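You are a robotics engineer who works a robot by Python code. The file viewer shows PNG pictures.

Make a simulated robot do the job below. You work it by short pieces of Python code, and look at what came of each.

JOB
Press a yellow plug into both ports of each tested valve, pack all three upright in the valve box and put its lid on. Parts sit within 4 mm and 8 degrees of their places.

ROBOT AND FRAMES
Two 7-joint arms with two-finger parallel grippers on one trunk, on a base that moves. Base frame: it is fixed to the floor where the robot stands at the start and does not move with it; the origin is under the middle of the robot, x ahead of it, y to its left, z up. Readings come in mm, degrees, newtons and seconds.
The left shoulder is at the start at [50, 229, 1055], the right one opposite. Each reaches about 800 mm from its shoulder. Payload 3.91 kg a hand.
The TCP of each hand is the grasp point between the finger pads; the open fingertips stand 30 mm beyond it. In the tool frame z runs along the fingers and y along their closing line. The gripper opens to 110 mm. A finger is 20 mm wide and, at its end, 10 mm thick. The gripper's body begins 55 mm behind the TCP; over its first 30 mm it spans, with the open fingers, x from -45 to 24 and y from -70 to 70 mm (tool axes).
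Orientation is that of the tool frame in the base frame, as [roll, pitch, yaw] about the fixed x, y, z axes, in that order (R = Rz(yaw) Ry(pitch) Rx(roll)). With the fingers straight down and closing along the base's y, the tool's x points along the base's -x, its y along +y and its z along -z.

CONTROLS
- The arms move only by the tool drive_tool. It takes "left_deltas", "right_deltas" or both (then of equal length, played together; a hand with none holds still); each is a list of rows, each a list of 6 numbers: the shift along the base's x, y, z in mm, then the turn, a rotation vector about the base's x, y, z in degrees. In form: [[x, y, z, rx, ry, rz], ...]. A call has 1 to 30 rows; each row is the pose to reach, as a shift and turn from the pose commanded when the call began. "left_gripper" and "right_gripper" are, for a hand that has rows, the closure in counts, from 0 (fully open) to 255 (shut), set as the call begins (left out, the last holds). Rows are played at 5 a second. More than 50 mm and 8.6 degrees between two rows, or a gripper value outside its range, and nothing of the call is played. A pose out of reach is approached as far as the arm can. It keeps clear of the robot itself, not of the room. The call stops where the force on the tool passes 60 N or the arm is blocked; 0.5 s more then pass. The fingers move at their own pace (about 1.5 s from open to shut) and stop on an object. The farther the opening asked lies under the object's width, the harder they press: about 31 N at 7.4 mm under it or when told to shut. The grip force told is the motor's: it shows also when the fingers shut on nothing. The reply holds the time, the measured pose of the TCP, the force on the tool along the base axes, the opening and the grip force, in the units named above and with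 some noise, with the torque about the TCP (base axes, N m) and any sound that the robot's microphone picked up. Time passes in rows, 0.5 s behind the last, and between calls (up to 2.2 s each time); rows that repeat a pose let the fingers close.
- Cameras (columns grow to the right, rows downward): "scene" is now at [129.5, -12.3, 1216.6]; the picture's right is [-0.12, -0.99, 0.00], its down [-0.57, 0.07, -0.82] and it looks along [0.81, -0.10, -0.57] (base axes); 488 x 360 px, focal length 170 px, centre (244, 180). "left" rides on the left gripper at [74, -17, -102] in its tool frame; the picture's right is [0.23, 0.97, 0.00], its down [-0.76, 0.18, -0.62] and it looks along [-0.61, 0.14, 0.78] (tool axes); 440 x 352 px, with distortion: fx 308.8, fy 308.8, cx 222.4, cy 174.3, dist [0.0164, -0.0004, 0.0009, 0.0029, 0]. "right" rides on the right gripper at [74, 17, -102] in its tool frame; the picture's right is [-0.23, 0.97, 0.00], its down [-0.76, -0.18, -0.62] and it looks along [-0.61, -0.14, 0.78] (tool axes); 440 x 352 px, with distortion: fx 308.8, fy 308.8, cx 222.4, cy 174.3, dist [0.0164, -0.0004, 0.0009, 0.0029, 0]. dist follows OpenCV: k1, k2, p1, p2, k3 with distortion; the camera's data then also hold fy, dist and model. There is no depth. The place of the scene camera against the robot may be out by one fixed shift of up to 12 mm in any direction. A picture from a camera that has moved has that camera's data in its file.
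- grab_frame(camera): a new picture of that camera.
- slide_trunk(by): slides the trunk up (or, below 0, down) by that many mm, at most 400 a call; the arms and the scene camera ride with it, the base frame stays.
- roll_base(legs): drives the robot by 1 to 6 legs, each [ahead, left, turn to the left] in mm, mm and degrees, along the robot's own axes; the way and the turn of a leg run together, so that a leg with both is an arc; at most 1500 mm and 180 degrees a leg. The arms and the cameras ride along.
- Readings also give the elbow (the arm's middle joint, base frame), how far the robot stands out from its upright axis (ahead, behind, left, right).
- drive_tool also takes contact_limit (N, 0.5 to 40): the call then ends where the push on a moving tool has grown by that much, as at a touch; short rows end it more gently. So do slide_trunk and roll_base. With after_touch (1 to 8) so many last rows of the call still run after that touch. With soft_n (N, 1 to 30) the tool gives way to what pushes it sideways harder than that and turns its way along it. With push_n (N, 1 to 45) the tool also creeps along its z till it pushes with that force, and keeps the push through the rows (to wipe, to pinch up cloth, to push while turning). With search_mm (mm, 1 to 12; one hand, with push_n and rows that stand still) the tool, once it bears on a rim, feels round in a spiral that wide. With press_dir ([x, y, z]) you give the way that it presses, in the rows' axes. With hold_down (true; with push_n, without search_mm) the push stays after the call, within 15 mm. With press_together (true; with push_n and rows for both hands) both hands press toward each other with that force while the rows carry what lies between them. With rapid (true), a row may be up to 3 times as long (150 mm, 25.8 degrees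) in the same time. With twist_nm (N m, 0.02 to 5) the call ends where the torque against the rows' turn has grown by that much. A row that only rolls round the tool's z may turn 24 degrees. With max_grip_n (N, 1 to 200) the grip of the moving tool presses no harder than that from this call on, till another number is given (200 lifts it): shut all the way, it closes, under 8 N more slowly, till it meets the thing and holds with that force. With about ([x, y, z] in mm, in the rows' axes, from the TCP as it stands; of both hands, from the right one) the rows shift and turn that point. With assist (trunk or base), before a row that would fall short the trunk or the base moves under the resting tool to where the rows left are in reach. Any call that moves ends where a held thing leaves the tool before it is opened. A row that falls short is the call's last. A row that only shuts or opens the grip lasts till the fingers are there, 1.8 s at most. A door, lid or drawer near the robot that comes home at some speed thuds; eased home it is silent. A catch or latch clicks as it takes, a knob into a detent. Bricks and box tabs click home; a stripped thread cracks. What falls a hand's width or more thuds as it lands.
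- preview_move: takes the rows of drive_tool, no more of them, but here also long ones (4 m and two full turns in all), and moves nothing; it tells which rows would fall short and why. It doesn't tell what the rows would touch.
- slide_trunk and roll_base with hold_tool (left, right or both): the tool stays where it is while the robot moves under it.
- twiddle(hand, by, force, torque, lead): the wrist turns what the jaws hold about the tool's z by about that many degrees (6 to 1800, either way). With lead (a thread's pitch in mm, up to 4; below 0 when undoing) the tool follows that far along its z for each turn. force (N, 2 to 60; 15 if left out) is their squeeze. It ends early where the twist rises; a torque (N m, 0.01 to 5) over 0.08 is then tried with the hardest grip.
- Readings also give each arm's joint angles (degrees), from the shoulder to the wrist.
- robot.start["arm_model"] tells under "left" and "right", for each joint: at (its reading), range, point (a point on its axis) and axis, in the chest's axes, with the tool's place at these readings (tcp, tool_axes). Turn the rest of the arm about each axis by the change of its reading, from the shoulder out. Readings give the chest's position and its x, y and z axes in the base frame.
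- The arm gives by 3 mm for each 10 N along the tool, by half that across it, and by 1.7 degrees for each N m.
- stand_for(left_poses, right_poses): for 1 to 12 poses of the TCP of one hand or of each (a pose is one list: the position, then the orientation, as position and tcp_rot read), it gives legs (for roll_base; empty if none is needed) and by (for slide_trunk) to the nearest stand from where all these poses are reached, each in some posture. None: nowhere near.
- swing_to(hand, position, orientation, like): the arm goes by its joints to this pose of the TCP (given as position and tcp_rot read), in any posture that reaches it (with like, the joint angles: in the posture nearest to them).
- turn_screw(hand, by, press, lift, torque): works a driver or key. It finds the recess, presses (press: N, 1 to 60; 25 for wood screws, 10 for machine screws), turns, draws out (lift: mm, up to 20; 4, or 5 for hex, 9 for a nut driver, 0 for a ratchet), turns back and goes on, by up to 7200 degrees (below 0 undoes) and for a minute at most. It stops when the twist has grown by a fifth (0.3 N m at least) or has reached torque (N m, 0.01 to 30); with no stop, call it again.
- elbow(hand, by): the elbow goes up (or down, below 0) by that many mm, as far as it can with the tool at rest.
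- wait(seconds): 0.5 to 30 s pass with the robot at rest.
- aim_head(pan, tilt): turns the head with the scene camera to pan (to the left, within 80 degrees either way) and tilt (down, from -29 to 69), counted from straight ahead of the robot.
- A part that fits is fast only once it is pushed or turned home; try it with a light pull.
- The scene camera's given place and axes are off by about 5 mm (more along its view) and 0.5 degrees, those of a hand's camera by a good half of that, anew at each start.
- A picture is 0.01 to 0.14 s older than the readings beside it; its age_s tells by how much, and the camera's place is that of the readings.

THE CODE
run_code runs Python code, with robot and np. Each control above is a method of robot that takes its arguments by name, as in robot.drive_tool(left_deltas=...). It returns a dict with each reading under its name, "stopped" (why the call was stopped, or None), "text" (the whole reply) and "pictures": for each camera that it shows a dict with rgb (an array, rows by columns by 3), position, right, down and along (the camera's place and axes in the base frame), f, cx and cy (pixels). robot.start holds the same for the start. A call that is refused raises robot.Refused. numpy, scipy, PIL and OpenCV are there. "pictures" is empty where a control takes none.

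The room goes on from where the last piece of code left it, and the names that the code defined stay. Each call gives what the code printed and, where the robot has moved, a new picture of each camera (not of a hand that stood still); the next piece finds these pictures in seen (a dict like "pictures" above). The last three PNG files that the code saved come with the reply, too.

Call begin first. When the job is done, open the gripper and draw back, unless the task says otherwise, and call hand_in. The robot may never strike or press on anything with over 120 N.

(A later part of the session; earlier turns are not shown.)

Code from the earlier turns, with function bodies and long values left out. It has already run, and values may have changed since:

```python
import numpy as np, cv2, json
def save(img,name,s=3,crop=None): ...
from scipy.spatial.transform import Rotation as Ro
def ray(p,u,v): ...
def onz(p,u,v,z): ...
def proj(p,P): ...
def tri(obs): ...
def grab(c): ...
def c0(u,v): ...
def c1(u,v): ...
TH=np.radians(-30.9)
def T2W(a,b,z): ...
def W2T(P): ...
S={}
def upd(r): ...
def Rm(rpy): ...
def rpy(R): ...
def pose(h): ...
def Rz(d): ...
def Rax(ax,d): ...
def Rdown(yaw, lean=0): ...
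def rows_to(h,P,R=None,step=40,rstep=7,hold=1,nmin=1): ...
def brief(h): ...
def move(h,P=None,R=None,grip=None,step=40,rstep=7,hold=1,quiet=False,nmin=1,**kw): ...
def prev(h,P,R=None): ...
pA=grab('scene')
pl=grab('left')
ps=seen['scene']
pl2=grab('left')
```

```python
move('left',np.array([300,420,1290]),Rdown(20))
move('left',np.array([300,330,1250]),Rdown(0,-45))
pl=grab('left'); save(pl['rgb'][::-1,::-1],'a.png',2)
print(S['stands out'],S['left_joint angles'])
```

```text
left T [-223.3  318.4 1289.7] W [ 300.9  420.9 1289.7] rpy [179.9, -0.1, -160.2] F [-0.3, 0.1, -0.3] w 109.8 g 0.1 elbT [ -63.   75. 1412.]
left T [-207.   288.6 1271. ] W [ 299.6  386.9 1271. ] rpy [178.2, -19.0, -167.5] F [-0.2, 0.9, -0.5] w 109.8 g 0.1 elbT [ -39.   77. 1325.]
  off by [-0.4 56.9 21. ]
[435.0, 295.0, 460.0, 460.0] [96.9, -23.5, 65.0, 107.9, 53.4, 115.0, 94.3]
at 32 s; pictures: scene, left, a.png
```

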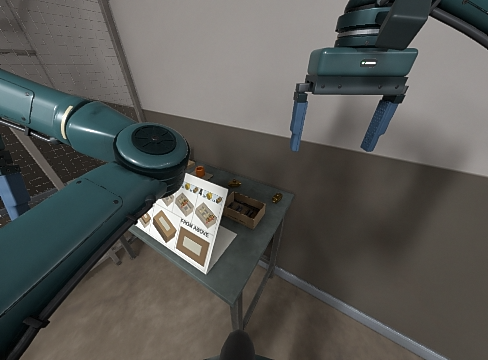

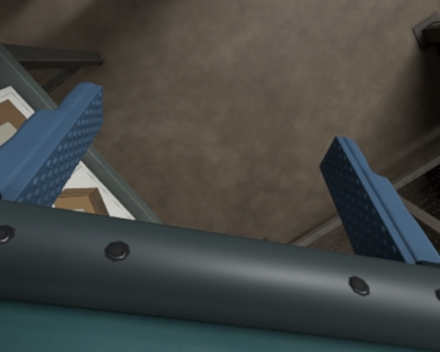

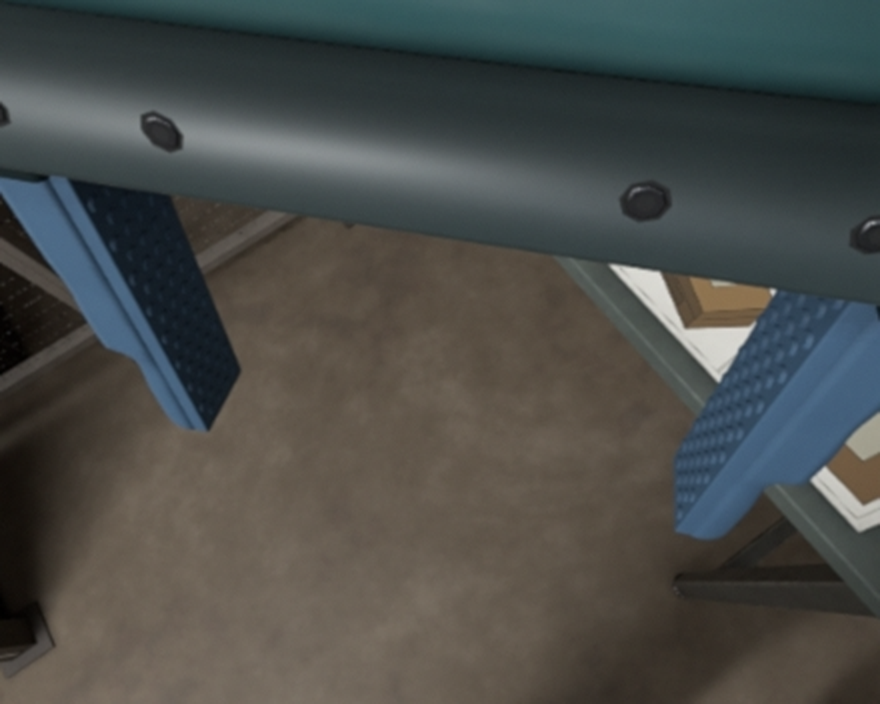

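```python
print([onz(pl,u,v,0).round(0) for u,v in [(0,0),(220,0),(440,0),(100,60)]])
AM=robot.start['arm_model']
def fk(h,q,allpts=False):
    m=AM[h]; R=np.eye(3); t=np.zeros(3); pts=[];axs=[]
    for i in range(7):
        ax=np.array(m['axis'][i]); ax=ax/np.linalg.norm(ax); pt=np.array(m['point'][i])
        pts.append(R@pt+t); axs.append(R@ax)
        Ri=Ro.from_rotvec(ax*np.radians(q[i]-m['at'][i])).as_matrix()
        t=R@(pt-Ri@pt)+t; R=R@Ri
    P=R@np.array(m['tcp'])+t; RR=R@np.array(m['tool_axes']).T
    return (P,RR,np.array(pts),np.array(axs)) if allpts else (P,RR)
def chest():
    x,y,hd=S['robot x, y, heading']
    return np.array(S['chest position'],float),Rz(hd)
for h in('left','right'):
    P,R=fk(h,S[h+'_joint angles']); c,Rc=chest()
    print(c+P,c+Rc@P,S[h+'_position'],rpy(R),S[h+'_tcp_rot'])
print(S['chest axes'],S['robot x, y, heading'])
def ik(h,P,R,q0,iters=80,w=0.3):
    rg=np.array(AM[h]['range']); q=np.clip(np.array(q0,float),rg[:,0]+2,rg[:,1]-2); mid=rg.mean(1); half=(rg[:,1]-rg[:,0])/2
    for it in range(iters):
        p,Rr,pts,axs=fk(h,q,True)
        e=np.r_[(P-p)/200,Ro.from_matrix(R@Rr.T).as_rotvec()]
        J=np.r_[np.cross(axs,p-pts).T/200,axs.T]
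        Ji=J.T@np.linalg.inv(J@J.T+1e-3*np.eye(6))
        g=-((q-mid)/half)**5*w*(it<iters-10)
        dq=Ji@e+(np.eye(7)-Ji@J)@g
        n=np.abs(dq).max()
        if n>0.3: dq*=0.3/n
        q=np.clip(q+np.degrees(dq),rg[:,0]+1,rg[:,1]-1)
    p,Rr=fk(h,q)
    return q,np.linalg.norm(P-p),np.degrees(np.linalg.norm(Ro.from_matrix(R@Rr.T).as_rotvec()))
def margin(h,q):
    rg=np.array(AM[h]['range']); return np.minimum(q-rg[:,0],rg[:,1]-q).min()
rng=np.random.default_rng(0)
def iks(h,P,R,n=10,ch=None,show=True):
    c,Rc=ch or chest(); Pl=Rc.T@(P-c); Rl=Rc.T@R; out=[]
    rg=np.array(AM[h]['range'])
    for i in range(n):
        q0=S[h+'_joint angles'] if i==0 else rg[:,0]+(rg[:,1]-rg[:,0])*rng.uniform(.15,.85,7)
        q,ep,er=ik(h,Pl,Rl,q0,50)
        if ep<2 and er<1 and not any(np.abs(q-o).max()<15 for o in out): out.append(q)
    out.sort(key=lambda q:-margin(h,q))
    if show:
        for q in out: print(h,q.round(0),'m',round(margin(h,q)),'elbT',W2T(c+Rc@fk(h,q,True)[2][3]).round(0))
    return out
import time;t=time.time()
iks('left',np.array([380,300,1200]),Rdown(0));print(time.time()-t)
```

```text
[array([ 365., -355.,    0.]), array([ 13., 391.,   0.]), array([-377., 1237.,    0.]), array([419.,  33.,   0.])]
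[ 300.44  386.32 1270.83] [ 303.13  384.22 1270.83] [299.6, 386.9, 1271.0] [ 178.04  -18.93 -167.46] [178.2, -19.0, -167.5]
[ 390.09 -147.13 1350.43] [ 389.06 -149.85 1350.43] [391.0, -148.1, 1351.7] [179.84  -0.01 179.94] [179.8, 0.0, 179.9]
[[1.0, 0.0, -0.0001], [0.0, 1.0, -0.0001], [0.0001, 0.0001, 1.0]] [0.1, 0.3, -0.4]
left [ 108.   69.  -90.  117.  -76.  102. -130.] m 13 elbT [-376.  331. 1321.]
left [ 107.   69.  -88.  117.  104. -103.   50.] m 12 elbT [-375.  331. 1318.]
0.5958423614501953
at 32 s; pictures: none, as the robot has not moved
```

```python
def chest():
    return np.array(S['chest position'],float),np.array(S['chest axes'],float).T
def swing(h,P,R,like=None):
    a=dict(hand=h,position=[float(x) for x in P],orientation=[float(x) for x in rpy(R)])
    if like is not None: a['like']=[float(x) for x in like]
    r=upd(robot.swing_to(**a)); brief(h); print(S[h+'_joint angles']); return r
P=np.array([360,280,1260.]);R=Rdown(0,10)
q=iks('left',P,R)
q=[x for x in q if x[2]<0 and x[4]<0][0]
swing('left',P,R,q)
def basepose():
    c,Rc=chest(); t=W2T(c); return t[0],t[1],np.degrees(np.arctan2(Rc[1,0],Rc[0,0])-TH)
print(basepose(),S['stands out'])
```

```text
left [-15. 121.  37. 123. 118. -82.  47.] m 21 elbT [-422.  277. 1442.]
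left [ 123.   69.  -92.  123.  -72.  102. -124.] m 13 elbT [-390.  323. 1350.]
left [ 117.   69.  -85.  123.  107. -104.   56.] m 11 elbT [-385.  326. 1340.]
Traceback (most recent call last):
  File "code12", line 11, in <module>
    swing('left',P,R,q)
    ~~~~~^^^^^^^^^^^^^^
  File "code12", line 7, in swing
    r=upd(robot.swing_to(**a)); brief(h); print(S[h+'_joint angles']); return r
          ~~~~~~~~~~~~~~^^^^^
Refused: it found no way there; nothing moved
at 32 s; pictures: scene
```

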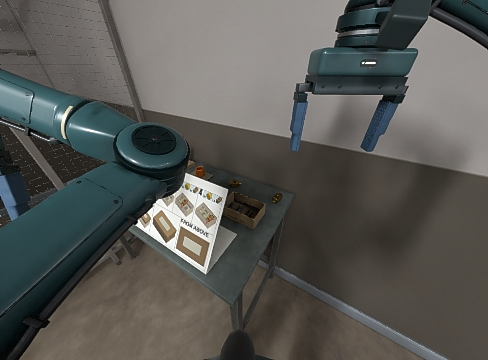

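```python
def basepose():
    c,Rc=chest(); t=W2T(c); return np.array([t[0],t[1],np.degrees(np.arctan2(Rc[1,0],Rc[0,0])-TH)])
move('left',np.array([520,380,1330]),Rdown(10,70))
print(S['left_joint angles'])
qs=iks('left',np.array([520,380,1330]),Rdown(10,70),n=16)
```

```text
left T [-201.3  292.5 1273.1] W [ 306.5  387.4 1273.1] rpy [178.2, -15.4, -167.6] F [0.9, 0.1, -0.4] w 109.8 g 0.1 elbT [ -36.   83. 1329.]
  off by [-213.5    7.4  -56.9]
[97.7, -23.5, 64.6, 108.1, 56.1, 114.9, 95.2]
left [  78.   77.  -53.  120. -134.   68. -126.] m 24 elbT [-421.  325. 1274.]
left [ 98.  79. -75. 120.  47. -65.  57.] m 24 elbT [-430.  322. 1296.]
left [ 73.  76. -48. 120.  45. -69.  53.] m 24 elbT [-418.  325. 1268.]
left [ 54.  68. -22. 120.  42. -77.  45.] m 24 elbT [-390.  326. 1221.]
left [-12. 112.  23. 120.  49. -49.  74.] m 24 elbT [-450.  291. 1396.]
left [ -36.  103.   54.  120. -132.   58. -116.] m 24 elbT [-443.  312. 1340.]
left [  50.   15.   16.  120.   10. -102.   -5.] m 13 elbT [-176.  220. 1101.]
at 33 s; pictures: scene, left
```

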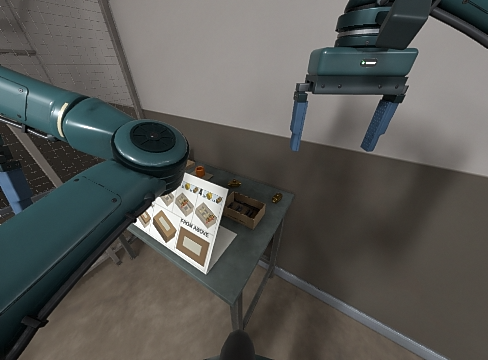

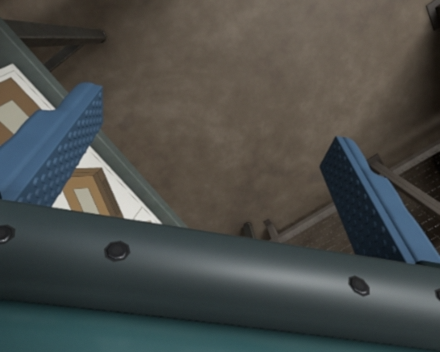

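```python
print(S['text'])
prev('left',np.array([520,480,1330]),Rdown(30,50))
```

```text
t: 33.0
left_position: [306.5, 387.4, 1273.1]
left_tcp_rot: [178.2, -15.4, -167.6]
left_wrist_force: [0.9, 0.1, -0.4]
left_wrist_torque: [-0.04, -0.01, 0.01]
left_width: 109.8
left_grasp_force: 0.1
left_joint angles: [97.7, -23.5, 64.6, 108.1, 56.1, 114.9, 95.2]
left_elbow: [341.0, 123.0, 1329.4]
left hand out of reach, approached as far as the arm can: row 1 (row 1: joint 2, 6 at its end (1 is at the shoulder); short by 9.0 mm and 3.0 degrees)
right_position: [391.0, -148.3, 1351.8]
right_tcp_rot: [179.8, -0.1, 179.9]
right_wrist_force: [0.3, 0.0, 0.5]
right_wrist_torque: [-0.02, -0.04, -0.02]
right_width: 110.0
right_grasp_force: 0.0
right_joint angles: [117.1, 35.5, -76.1, 96.6, -62.1, 115.1, -109.7]
right_elbow: [284.6, -392.9, 1407.0]
left joints allow a turn about the tool's z of: [260.0, -70.0]
trunk travel left (down, up): [-500.0, 3.0]
robot x, y, heading: [0.1, 0.3, -0.4]
stands out: [435.0, 295.0, 460.0, 460.0]
chest position: [0.3, -0.3, 1280.1]
chest axes: [[1.0, 0.0, 0.0], [0.0, 1.0, 0.0], [0.0, 0.0, 1.0]]
head pan, tilt: [0.1, 35.0]
every row is in reach
at 33 s; pictures: scene
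```

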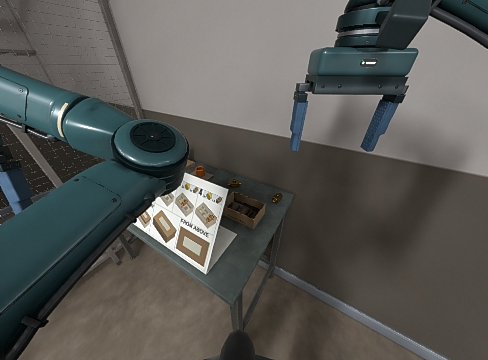

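```python
KN=('t:','left_','right_','trunk travel','robot x','stands out','chest ','head pan')
def upd(r):
    for k,v in r.items():
        if k not in('pictures',): S[k]=v
    if r.get('stopped'): print('STOPPED:',r['stopped'])
    for l in r.get('text','').split('\n'):
        if l and not l.startswith(KN) and 'joints allow' not in l: print('  >>',l)
    return r
move('left',np.array([520,480,1330]),Rdown(30,50))
print(S['left_joint angles'])
P=np.array([600,380,1330.]);R=Rdown(10,70)
qs=iks('left',P,R,n=16)
```

```text
left T [ -64.5  480.3 1331.4] W [ 520.3  478.3 1331.4] rpy [179.8, 50.2, -150.0] F [0.5, -0.3, 1.3] w 109.8 g 0.1 elbT [ -42.  108. 1312.]
[93.5, -18.8, 62.1, 99.9, 119.6, 84.3, 133.9]
left [ 99.  67. -80. 103.  44. -59.  55.] m 41 elbT [-368.  333. 1308.]
left [ 77.  64. -53. 103.  40. -66.  47.] m 41 elbT [-350.  334. 1262.]
left [ 60.  52. -26. 103.  33. -74.  35.] m 41 elbT [-311.  322. 1202.]
left [ 111.   68.  -96.  103. -135.   56. -120.] m 29 elbT [-374.  329. 1332.]
left [ 53.  22.   4. 103.  13. -87.   5.] m 28 elbT [-197.  250. 1127.]
left [-31. 124.  33. 103.  48. -40.  79.] m 23 elbT [-378.  295. 1431.]
at 36 s; pictures: scene, left
```

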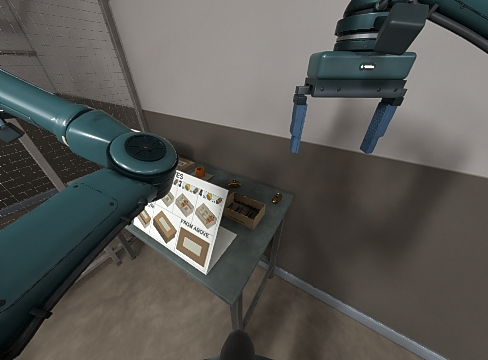

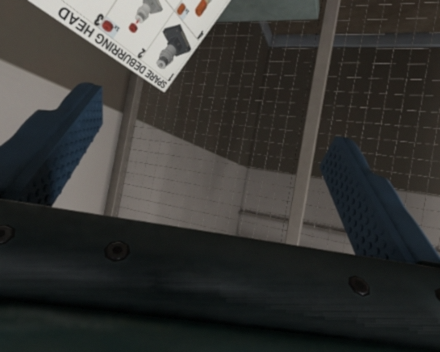

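```python
ok=False
for P,R,like in [(np.array([600,380,1330.]),Rdown(10,70),[99,67,-80,103,-135,56,-120]),(np.array([600,380,1330.]),Rdown(10,70),[99,67,-80,103,44,-59,55]),(np.array([600,380,1330.]),Rdown(10,70),[53,22,4,103,13,-87,5])]:
    try:
        swing('left',P,R,like); ok=True; break
    except robot.Refused as e: print(e)
```

```text
it found no way there; nothing moved
it found no way there; nothing moved
it found no way there; nothing moved
at 36 s; pictures: scene
```

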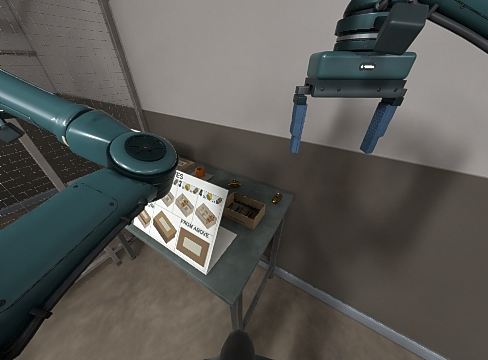

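```python
q0=np.array(S['left_joint angles']); c,Rc=chest()
for qg in ([115,60,-85,110,-72,102,-124],[110,60,-85,110,107,-90,56]):
    print()
    for s in np.linspace(0,1,9):
        q=q0+(np.array(qg)-q0)*s; P,R,pts,_=fk('left',q,True)
        print(q.round(0),'tcp',W2T(c+Rc@P).round(0),'wrist',W2T(c+Rc@pts[5]).round(0),'elb',W2T(c+Rc@pts[3]).round(0),'local',P.round(0))
```

```text
[ 94. -19.  62. 100. 120.  84. 134.] tcp [ -66.  481. 1333.] wrist [-137.  353. 1455.] elb [ -43.  106. 1312.] local [521. 479.  49.]
[ 96.  -9.  44. 101.  96.  87. 102.] tcp [-223.  465. 1431.] wrist [-194.  316. 1546.] elb [ -62.  151. 1332.] local [377. 546. 146.]
[ 99.   1.  25. 102.  72.  89.  69.] tcp [-350.  366. 1515.] wrist [-228.  255. 1608.] elb [ -88.  191. 1350.] local [218. 527. 230.]
[102.  11.   7. 104.  48.  91.  37.] tcp [-403.  216. 1563.] wrist [-232.  190. 1641.] elb [-120.  227. 1365.] local [ 95. 425. 279.]
[104.  21. -11. 105.  24.  93.   5.] tcp [-364.   71. 1564.] wrist [-207.  139. 1647.] elb [-157.  257. 1375.] local [ 54. 282. 280.]
[107.  30. -30. 106.  -0.  95. -27.] tcp [-259.   -8. 1522.] wrist [-165.  117. 1629.] elb [-198.  283. 1380.] local [104. 159. 237.]
[110.  40. -48. 107. -24.  98. -60.] tcp [-138.    5. 1449.] wrist [-120.  129. 1592.] elb [-243.  303. 1380.] local [214. 109. 165.]
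[112.  50. -67. 109. -48. 100. -92.] tcp [ -58.   99. 1365.] wrist [ -87.  171. 1538.] elb [-291.  318. 1373.] local [332. 148.  80.]
[ 115.   60.  -85.  110.  -72.  102. -124.] tcp [ -48.  232. 1281.] wrist [ -77.  231. 1469.] elb [-341.  326. 1359.] local [408. 257.  -3.]

[ 94. -19.  62. 100. 120.  84. 134.] tcp [ -66.  481. 1333.] wrist [-137.  353. 1455.] elb [ -43.  106. 1312.] local [521. 479.  49.]
[ 96.  -9.  44. 101. 118.  63. 124.] tcp [-200.  506. 1522.] wrist [-192.  317. 1543.] elb [ -61.  151. 1329.] local [419. 570. 237.]
[ 98.   1.  25. 102. 116.  41. 114.] tcp [-300.  405. 1696.] wrist [-222.  258. 1604.] elb [ -87.  192. 1343.] local [281. 535. 411.]
[100.  11.   7. 104. 115.  19. 105.] tcp [-311.  227. 1800.] wrist [-222.  196. 1635.] elb [-118.  228. 1355.] local [180. 388. 516.]
[102.  21. -11. 105. 113.  -3.  95.] tcp [-222.   60. 1806.] wrist [-194.  147. 1639.] elb [-154.  259. 1363.] local [171. 199. 521.]
[104.  30. -30. 106. 112. -25.  85.] tcp [ -82.  -21. 1717.] wrist [-149.  127. 1618.] elb [-194.  285. 1366.] local [250.  58. 432.]
[106.  40. -48. 107. 110. -46.  75.] tcp [  33.    8. 1566.] wrist [-103.  140. 1576.] elb [-238.  306. 1365.] local [362.  23. 282.]
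[108.  50. -67. 109. 109. -68.  66.] tcp [  61.  109. 1399.] wrist [ -71.  181. 1515.] elb [-286.  321. 1357.] local [438.  96. 114.]
[110.  60. -85. 110. 107. -90.  56.] tcp [ -12.  219. 1258.] wrist [ -65.  239. 1440.] elb [-336.  329. 1345.] local [433. 227. -26.]
at 36 s; pictures: none, as the robot has not moved
```

```python
def jpath(h,way,n=3,do=False):
    q0=np.array(S[h+'_joint angles']); qs=[]
    for qg in way:
        qg=np.array(qg,float); qs+=[q0+(qg-q0)*s for s in np.linspace(0,1,n+1)[1:]]; q0=qg
    for q in qs:
        c,Rc=chest(); P,R,pts,_=fk(h,q,True)
        if do: swing(h,c+Rc@P,Rc@R,q)
        else: print(q.round(0),'tcp',W2T(c+Rc@P).round(0),'wrist',W2T(c+Rc@pts[5]).round(0),'elb',W2T(c+Rc@pts[3]).round(0),'local',P.round(0))
way=[[85,20,-10,70,24,70,5],[115,60,-85,110,-72,102,-124]]
jpath('left',way)
```

```text
[91. -6. 38. 90. 88. 80. 91.] tcp [-205.  491. 1453.] wrist [-128.  341. 1540.] elb [ -66.  166. 1304.] local [407. 560. 168.]
[88.  7. 14. 80. 56. 75. 48.] tcp [-250.  397. 1605.] wrist [ -77.  325. 1573.] elb [ -99.  219. 1292.] local [320. 502. 321.]
[ 85.  20. -10.  70.  24.  70.   5.] tcp [-121.  275. 1676.] wrist [  -9.  339. 1537.] elb [-142.  263. 1278.] local [368. 332. 392.]
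[ 95.  33. -35.  83.  -8.  81. -38.] tcp [ -74.   75. 1594.] wrist [ -40.  261. 1577.] elb [-198.  297. 1324.] local [305. 136. 310.]
[105.  47. -60.  97. -40.  91. -81.] tcp [ -16.   91. 1414.] wrist [ -54.  224. 1544.] elb [-266.  318. 1352.] local [363. 119. 129.]
[ 115.   60.  -85.  110.  -72.  102. -124.] tcp [ -48.  232. 1281.] wrist [ -77.  231. 1469.] elb [-341.  326. 1359.] local [408. 257.  -3.]
at 36 s; pictures: none, as the robot has not moved
```

```python
jpath('left',way,do=True)
print(basepose(),S['stands out'])
```

```text
left T [-205.   490.9 1453.3] W [ 405.2  559.5 1453.3] rpy [117.4, 0.0, 176.5] F [-0.2, 0.2, 0.6] w 109.8 g 0.1 elbT [ -55.  133. 1336.]
[98.6, -13.0, 49.5, 89.3, 76.6, 69.4, 92.3]
left T [-247.2  397.8 1599.8] W [ 321.2  501.3 1599.8] rpy [70.8, -58.7, -127.0] F [-1.4, -0.3, 0.0] w 109.8 g 0.2 elbT [ -98.  220. 1286.]
[88.2, 6.8, 14.2, 79.5, 55.3, 74.8, 48.2]
left T [-120.1  276.1 1668.9] W [ 367.7  331.6 1668.9] rpy [5.9, -42.5, -10.2] F [0.4, 0.5, -0.3] w 109.8 g 0.0 elbT [-142.  264. 1272.]
[83.5, 19.7, -9.0, 71.2, 23.2, 70.0, 5.3]
left T [ -73.    76.4 1596.9] W [ 305.6  136.  1596.9] rpy [-49.2, -82.0, 98.3] F [0.5, -0.7, -0.4] w 109.8 g 0.1 elbT [-218.  304. 1339.]
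[99.5, 37.5, -44.1, 83.0, -0.7, 80.4, -44.0]
left T [ -15.3   92.6 1418.5] W [ 363.4  120.3 1418.5] rpy [-142.2, -30.1, -162.3] F [-0.7, 0.4, -0.7] w 109.8 g 0.0 elbT [-279.  317. 1370.]
[110.3, 48.2, -67.0, 96.1, -36.3, 89.5, -83.9]
left T [ -47.8  233.4 1286.5] W [ 407.8  257.8 1286.5] rpy [-175.2, 7.6, -177.4] F [-0.4, 0.1, -1.1] w 109.8 g 0.0 elbT [-336.  329. 1354.]
[112.1, 59.9, -80.7, 109.6, -72.6, 104.1, -124.0]
[-265.92 -196.91   30.9 ] [445.0, 295.0, 553.0, 461.0]
at 45 s; pictures: scene, left
```

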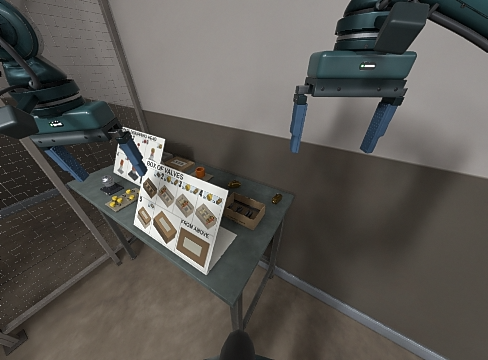

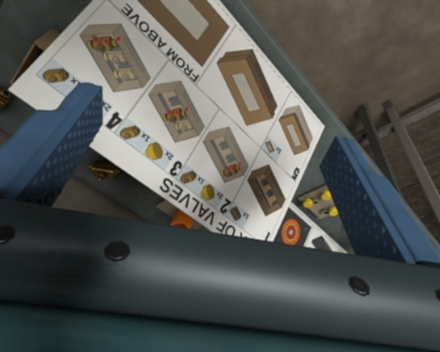

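```python
def leg_to(a,b):
    a0,b0,h=basepose(); d=Rz(-h)@np.array([a-a0,b-b0,0]); return [float(d[0]),float(d[1]),0.]
def go(a=None,b=None,h=None,**kw):
    if a is not None: upd(robot.roll_base(legs=[leg_to(a,b)],**kw))
    if h is not None: upd(robot.roll_base(legs=[[0.,0.,float(h-basepose()[2])]],**kw))
    print('base',basepose().round(1),S['robot x, y, heading'],S['stands out'])
go(-400,0)
go(-400,380,0)
upd(robot.aim_head(pan=5,tilt=40))
ps=grab('scene'); save(ps['rgb'],'a.png',3.5,(60,80,420,300))
brief('left');brief('right')
```

```text
base [-399.1    0.4   30.6] [-14.0, 236.1, -0.2] [445.0, 295.0, 552.0, 461.0]
base [-395.6  370.3    0.9] [182.4, 553.1, -30.1] [445.0, 295.0, 553.0, 461.0]
left T [   9.1  634.1 1286.3] W [ 662.4  572.4 1286.3] rpy [-175.1, 7.5, 152.8] F [-0.6, 1.1, -0.4] w 109.8 g 0.0 elbT [-195.  862. 1353.]
right T [  -2.3  230.4 1353.1] W [ 445.4  231.9 1353.1] rpy [179.9, 0.0, 150.0] F [-0.9, -0.3, 0.5] w 110.0 g 0.1 elbT [-108.  -18. 1405.]
at 55 s; pictures: scene, right, left, a.png
```

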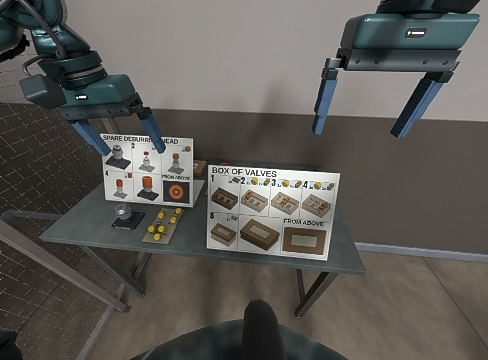

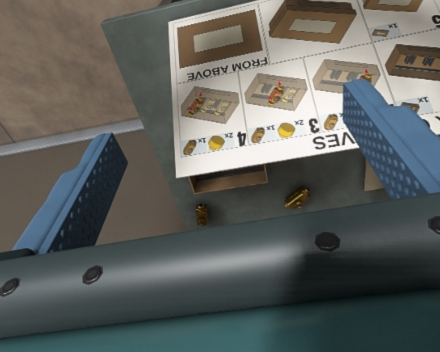

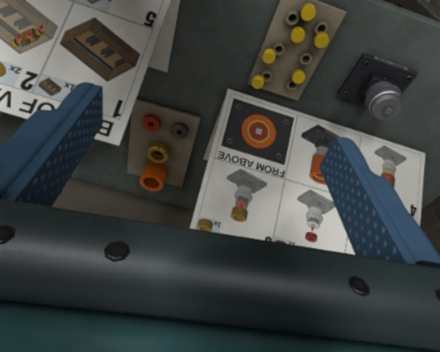

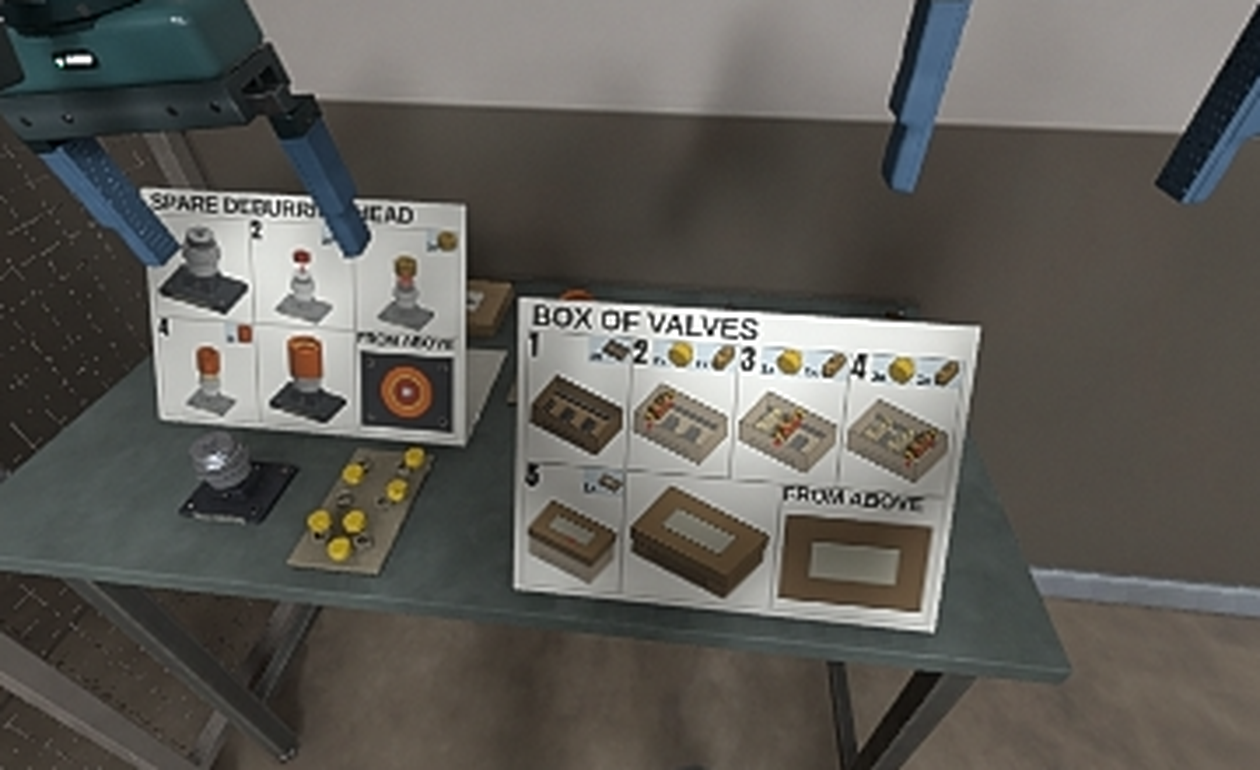

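```python
CAM={'left':dict(p=np.array([74,-17,-102.])),'right':dict(p=np.array([74,17,-102.]))}
for h in CAM:
    p=grab(h); P,R=pose(h)
    CAM[h].update(p=R.T@(p['position']-P),M=R.T@np.stack([p['right'],p['down'],p['along']],1),cam={k:p[k] for k in('f','fy','cx','cy','dist')})
    print(CAM[h])
def Rt(yaw=0,lean=0): return Rdown(np.degrees(TH)+yaw,lean)
def look_pose(h,target,R,dist,uv=(230,110)):
    d=CAM[h]['M']@np.array([(uv[0]-222.4)/308.8,(uv[1]-174.3)/308.8,1]); d/=np.linalg.norm(d)
    return np.array(target)-R@d*dist-R@CAM[h]['p']
def shot(h,name=None,s=2.5,flip=True,crop=None):
    p=grab(h)
    if name:
        a=p['rgb']
        if crop: a=a[crop[1]:crop[3],crop[0]:crop[2]]
        save(np.ascontiguousarray(a[::-1,::-1]) if flip else a,name,s)
    return p
R=Rt(0,33); P=look_pose('right',T2W(125,240,1025),R,230); print(W2T(P)); prev('right',P,R)
```

```text
{'p': array([  75.63,  -16.27, -102.34]), 'M': array([[ 0.23, -0.76, -0.61],
       [ 0.97,  0.18,  0.14],
       [-0.  , -0.62,  0.78]]), 'cam': {'f': 308.8, 'fy': 308.8, 'cx': 222.4, 'cy': 174.3, 'dist': array([ 0.02, -0.  ,  0.  ,  0.  ,  0.  ])}}
{'p': array([  74.85,   17.82, -103.17]), 'M': array([[-0.23, -0.76, -0.61],
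       [ 0.97, -0.18, -0.14],
       [-0.  , -0.62,  0.78]]), 'cam': {'f': 308.8, 'fy': 308.8, 'cx': 222.4, 'cy': 174.3, 'dist': array([ 0.02, -0.  ,  0.  ,  0.  ,  0.  ])}}
[  46.55  240.36 1095.85]
every row is in reach
at 55 s; pictures: scene
```

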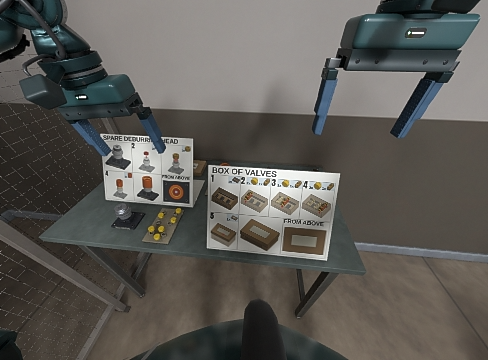

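```python
R=Rt(0,33)
for i,(b,z) in enumerate([(230,1030),(420,1030)]):
    a=26+(z-860)*151/258
    move('right',look_pose('right',T2W(a,b,z),R,230),R,hold=2)
    shot('right',f'c{i}.png',3.5,crop=(60,0,440,240))
```

```text
right T [  47.1  231.5 1102.1] W [ 488.3  207.4 1102.1] rpy [179.8, 32.9, 148.9] F [-1.2, -0.2, -0.4] w 110.0 g 0.1 elbT [-110.  -58. 1311.]
right T [  48.2  421.3 1102.2] W [ 586.7  369.8 1102.2] rpy [179.9, 32.9, 148.9] F [-0.7, -0.7, 0.6] w 110.0 g 0.2 elbT [ -30.  123. 1300.]
at 59 s; pictures: scene, right, c0.png, c1.png
```

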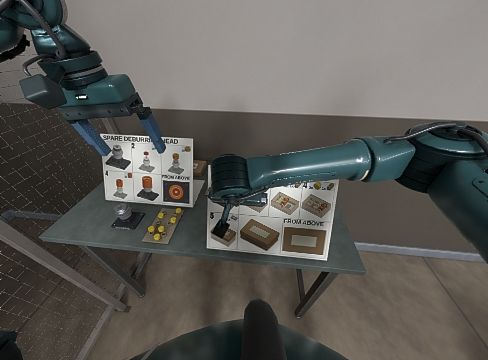

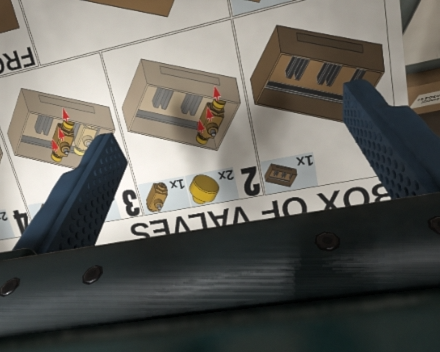

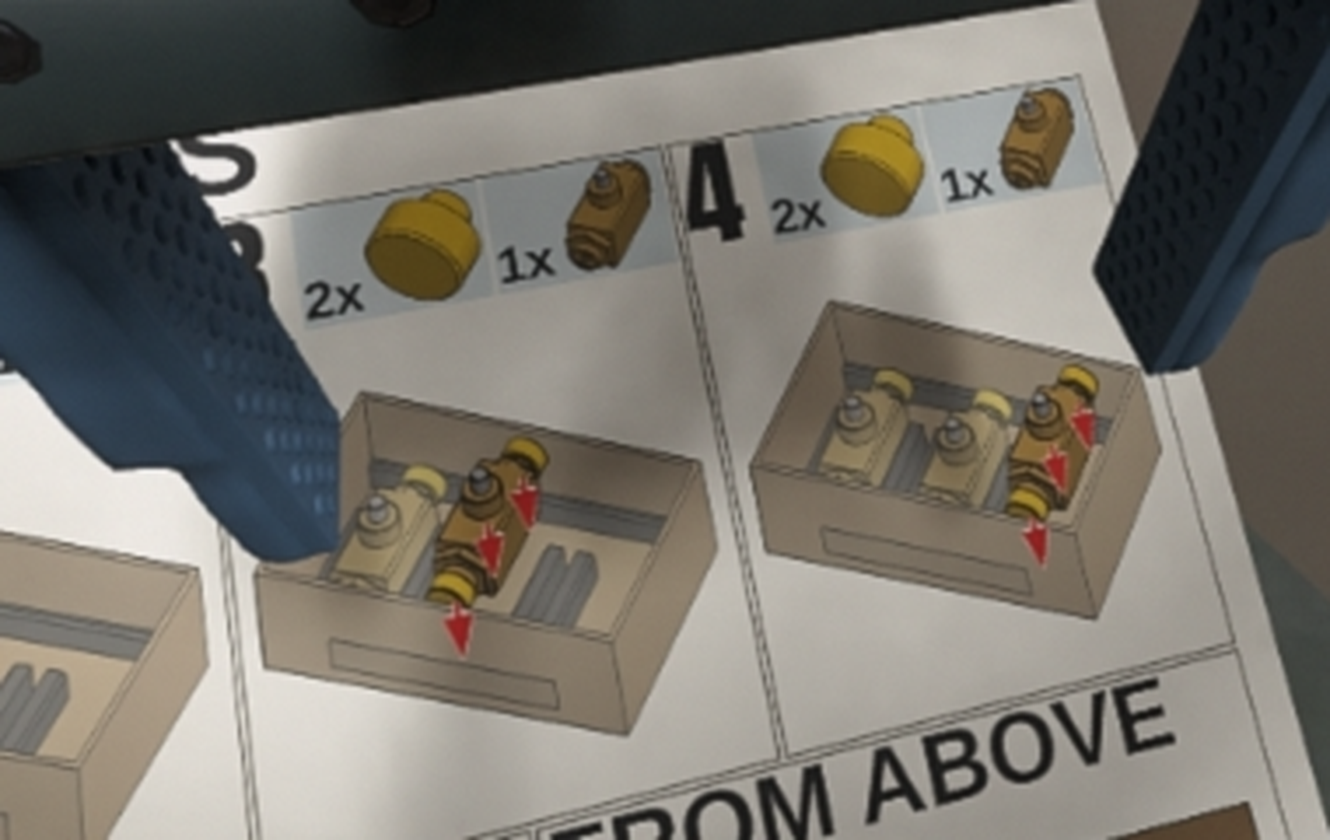

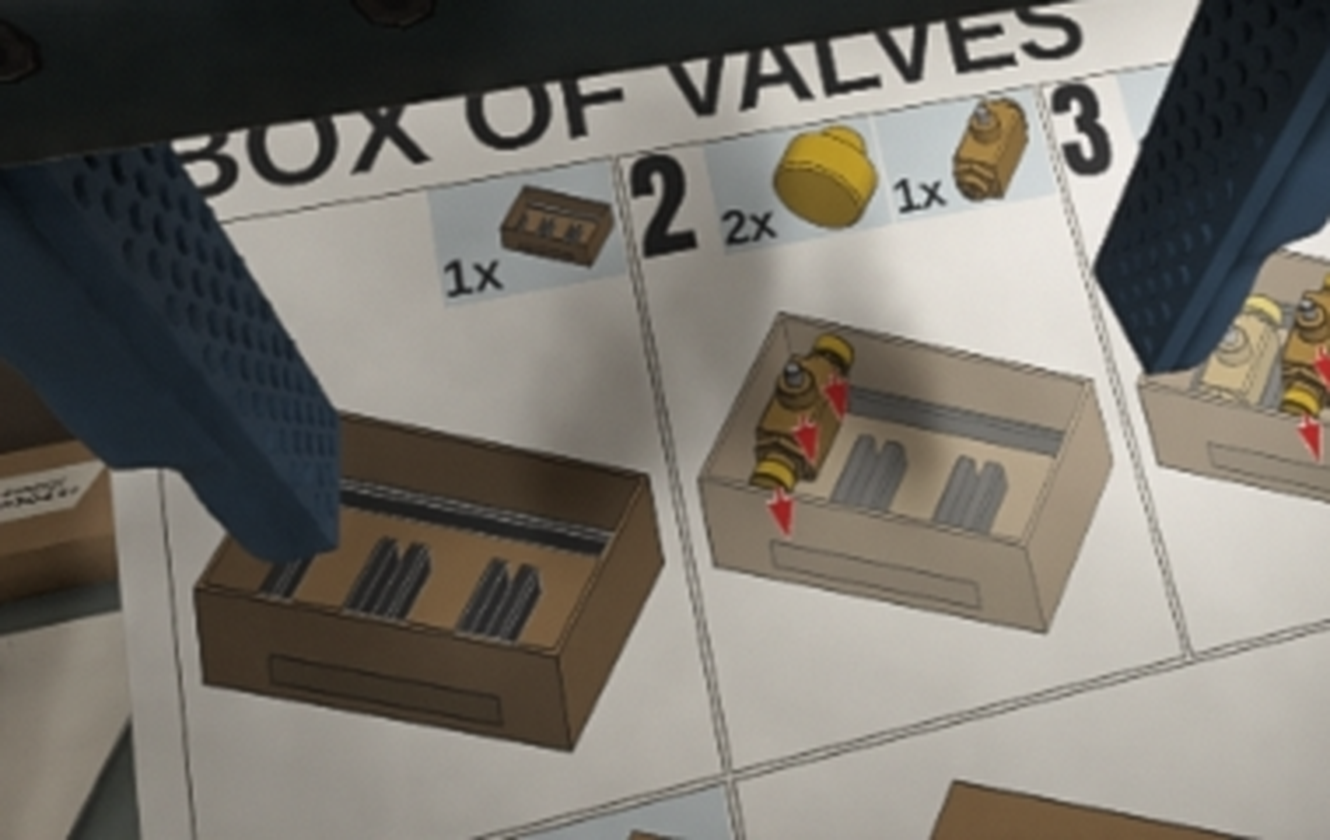

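```python
R=Rt(0,33)
z=920;a=26+(z-860)*151/258
move('right',look_pose('right',T2W(a,400,z),R,280),R,hold=2)
shot('right','c0.png',3,crop=(60,0,440,240))
move('right',T2W(-20,220,1250),Rt(0,10))
R=Rt(0,0)
P=look_pose('left',T2W(110,730,870),R,260,(220,110));print(W2T(P))
move('left',T2W(W2T(P)[0],W2T(P)[1],1200),R)
move('left',P,R,hold=2)
pl1=shot('left','c1.png',3.5,crop=(60,0,400,240))
```

```text
right T [ -64.3  401.3 1013.9] W [ 479.9  410.4 1013.9] rpy [-179.6, 33.1, 149.6] F [-0.4, 0.4, -0.1] w 110.0 g 0.0 elbT [ -31.  147. 1249.]
  off by [-5.  -0.5 -2.3]
right T [ -17.1  220.3 1249.7] W [ 427.4  230.8 1249.7] rpy [179.9, 10.0, 149.2] F [0.6, 0.9, 0.0] w 110.0 g 0.1 elbT [-120.  -62. 1357.]
[ 70.92 720.94 999.61]
left T [  71.   716.9 1201.8] W [ 758.1  611.7 1201.8] rpy [179.8, 0.1, 149.0] F [0.1, -0.1, -0.3] w 109.8 g 0.1 elbT [-182.  863. 1322.]
  off by [-2.  -3.5  1.8]
left T [ 72.4 726.4 999.1] W [764.1 619.1 999.1] rpy [-179.6, -0.1, 149.0] F [0.6, 0.8, -0.3] w 109.8 g 0.0 elbT [-186.  864. 1258.]
  off by [ 4.   3.9 -0.5]
at 67 s; pictures: scene, right, left, c0.png, c1.png
```

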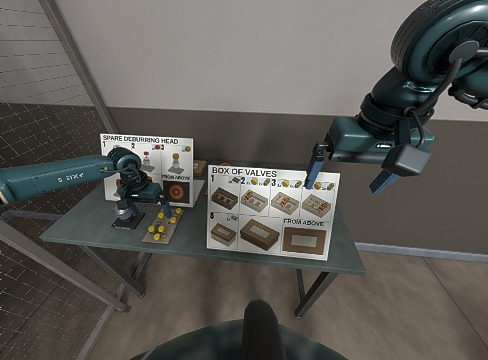

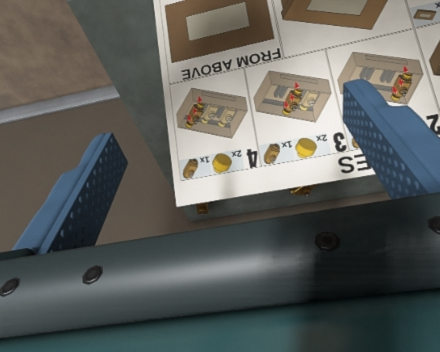

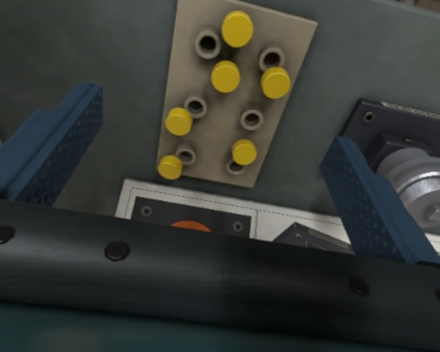

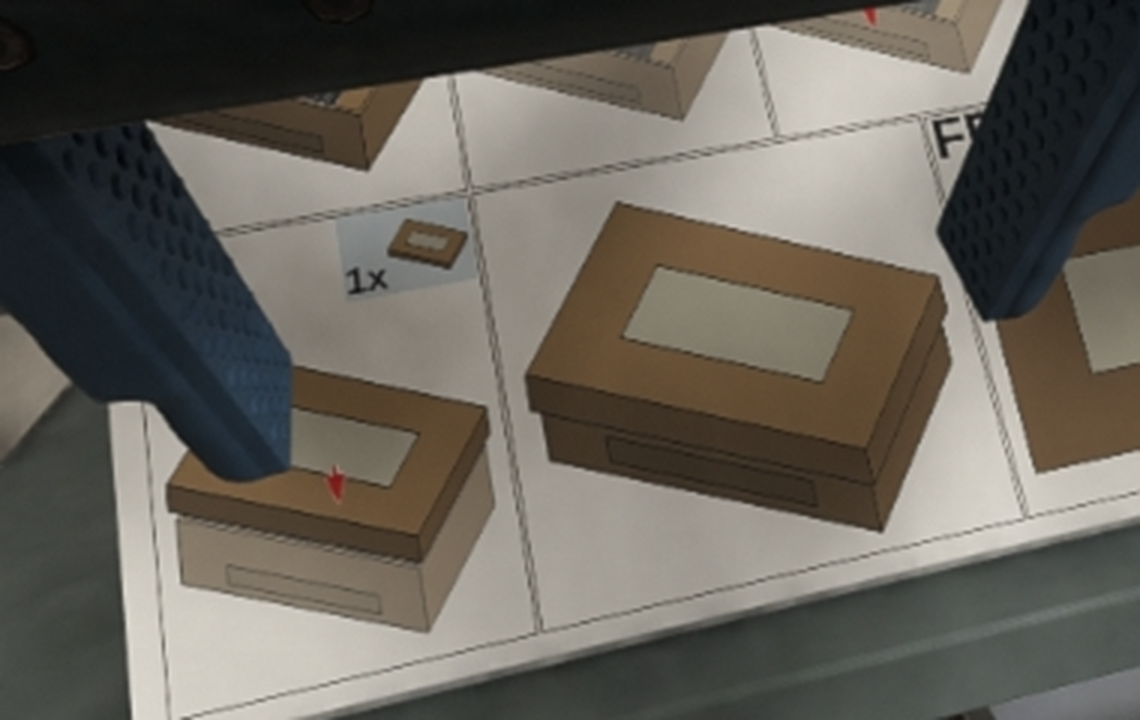

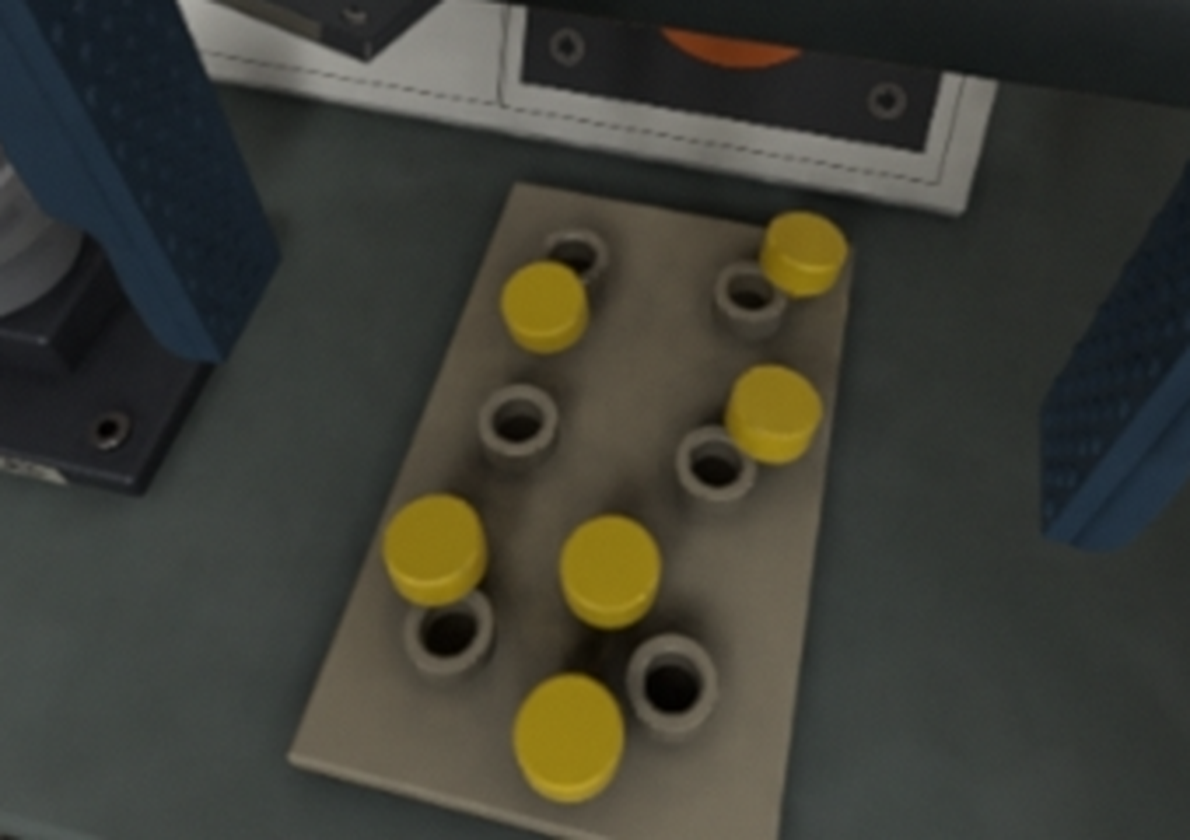

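```python
upd(robot.wait(seconds=1)); brief('left')
R=Rt(0,35)
P=look_pose('left',T2W(100,730,870),R,220,(220,110));print(W2T(P))
move('left',P,R,hold=3)
upd(robot.wait(seconds=0.5)); brief('left')
pl2=shot('left','c1.png',4,crop=(90,0,350,220))
```

```text
left T [ 72.4 726.5 999.6] W [764.2 619.2 999.6] rpy [-179.6, -0.1, 149.0] F [1.3, 1.0, 0.3] w 109.8 g 0.1 elbT [-186.  864. 1258.]
[ 28.57 724.83 934.65]
left T [ 29.6 724.1 935. ] W [726.2 639.1 935. ] rpy [179.6, 34.9, 149.0] F [0.2, -0.6, 0.4] w 109.8 g 0.1 elbT [-271.  899. 1239.]
left T [ 29.5 724.3 934.9] W [726.3 639.3 934.9] rpy [179.5, 34.9, 149.0] F [0.0, 0.1, 0.8] w 109.8 g 0.1 elbT [-271.  899. 1239.]
at 70 s; pictures: scene, left, c1.png
```

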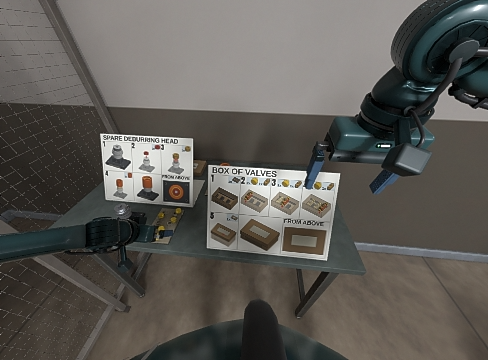

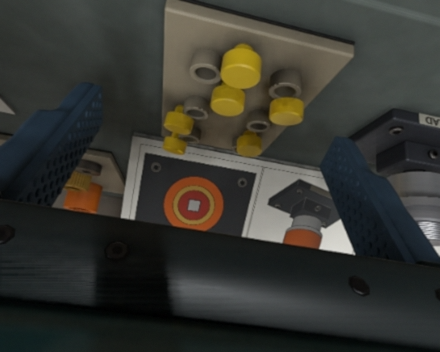

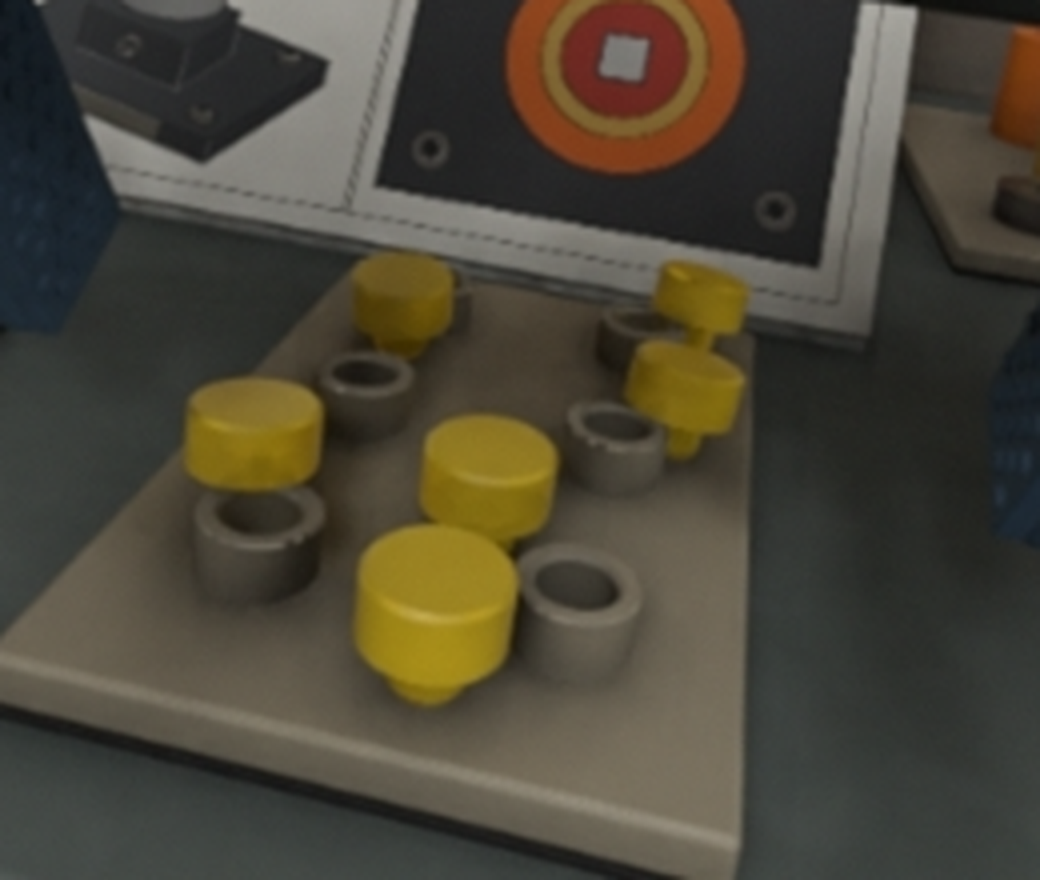

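```python
R=Rt(0,58)
move('left',T2W(0,725,930),R,hold=3)
pl3=shot('left','c1.png',5,crop=(110,0,340,150))
```

```text
left T [ -3.2 724.8 930.5] W [698.5 656.6 930.5] rpy [-179.8, 57.8, 149.1] F [-0.9, 0.2, 0.4] w 109.8 g 0.0 elbT [-463.  765. 1049.]
  off by [-2.8  1.5  0.5]
at 74 s; pictures: scene, left, c1.png
```

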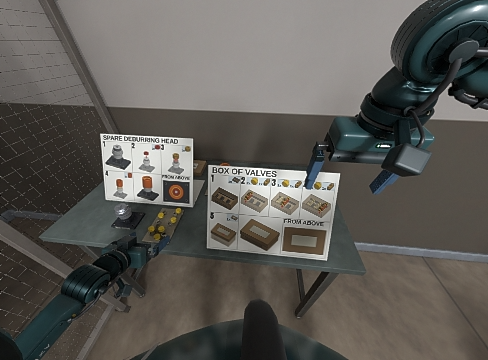

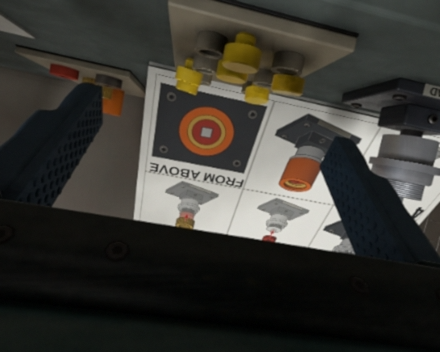

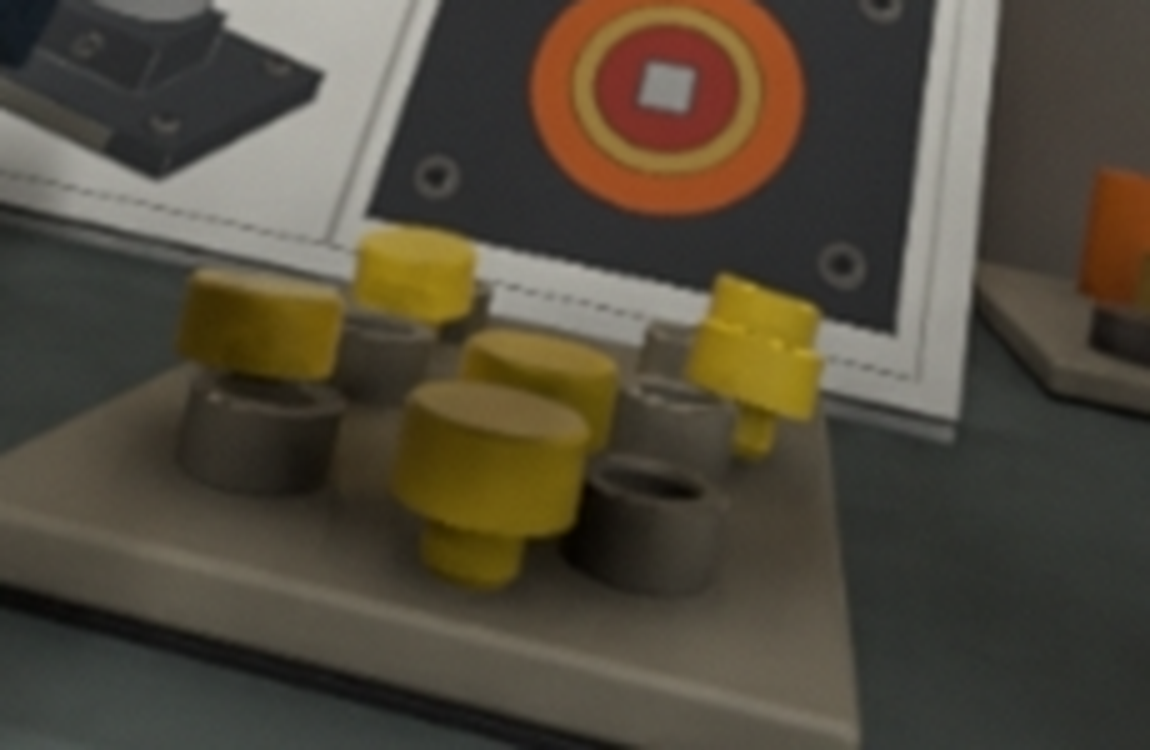

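```python
move('left',T2W(-10,725,1000),Rt(0,30))
move('left',T2W(20,700,1230),Rt(0,5))
move('left',T2W(215,640,1240),Rt(0,5),hold=3)
pl4=shot('left','c1.png',3,crop=(0,0,440,260))
move('right',T2W(215,260,1240),Rt(0,0),hold=3)
pr4=shot('right','c2.png',3,crop=(0,0,440,260))
```

```text
left T [ -9.2 723.7 999.4] W [692.7 658.7 999.4] rpy [-180.0, 30.3, 149.3] F [-0.2, 0.8, -0.2] w 109.8 g 0.2 elbT [-368.  861. 1116.]
left T [  20.3  701.6 1227.9] W [ 706.7  624.6 1227.9] rpy [179.9, 4.7, 149.0] F [0.0, 0.0, 0.5] w 109.8 g 0.0 elbT [-198.  870. 1270.]
left T [ 214.9  638.4 1241.9] W [ 841.2  470.4 1241.9] rpy [-179.7, 5.1, 149.0] F [0.1, -0.2, 0.4] w 109.8 g 0.1 elbT [ -74.  734. 1341.]
right T [ 213.9  262.3 1243. ] W [ 647.2  148.2 1243. ] rpy [-179.8, -0.2, 149.1] F [0.1, -0.3, 0.0] w 110.0 g 0.1 elbT [ -40.  121. 1358.]
  off by [0.2 2.5 3. ]
at 81 s; pictures: scene, right, left, c1.png, c2.png
```

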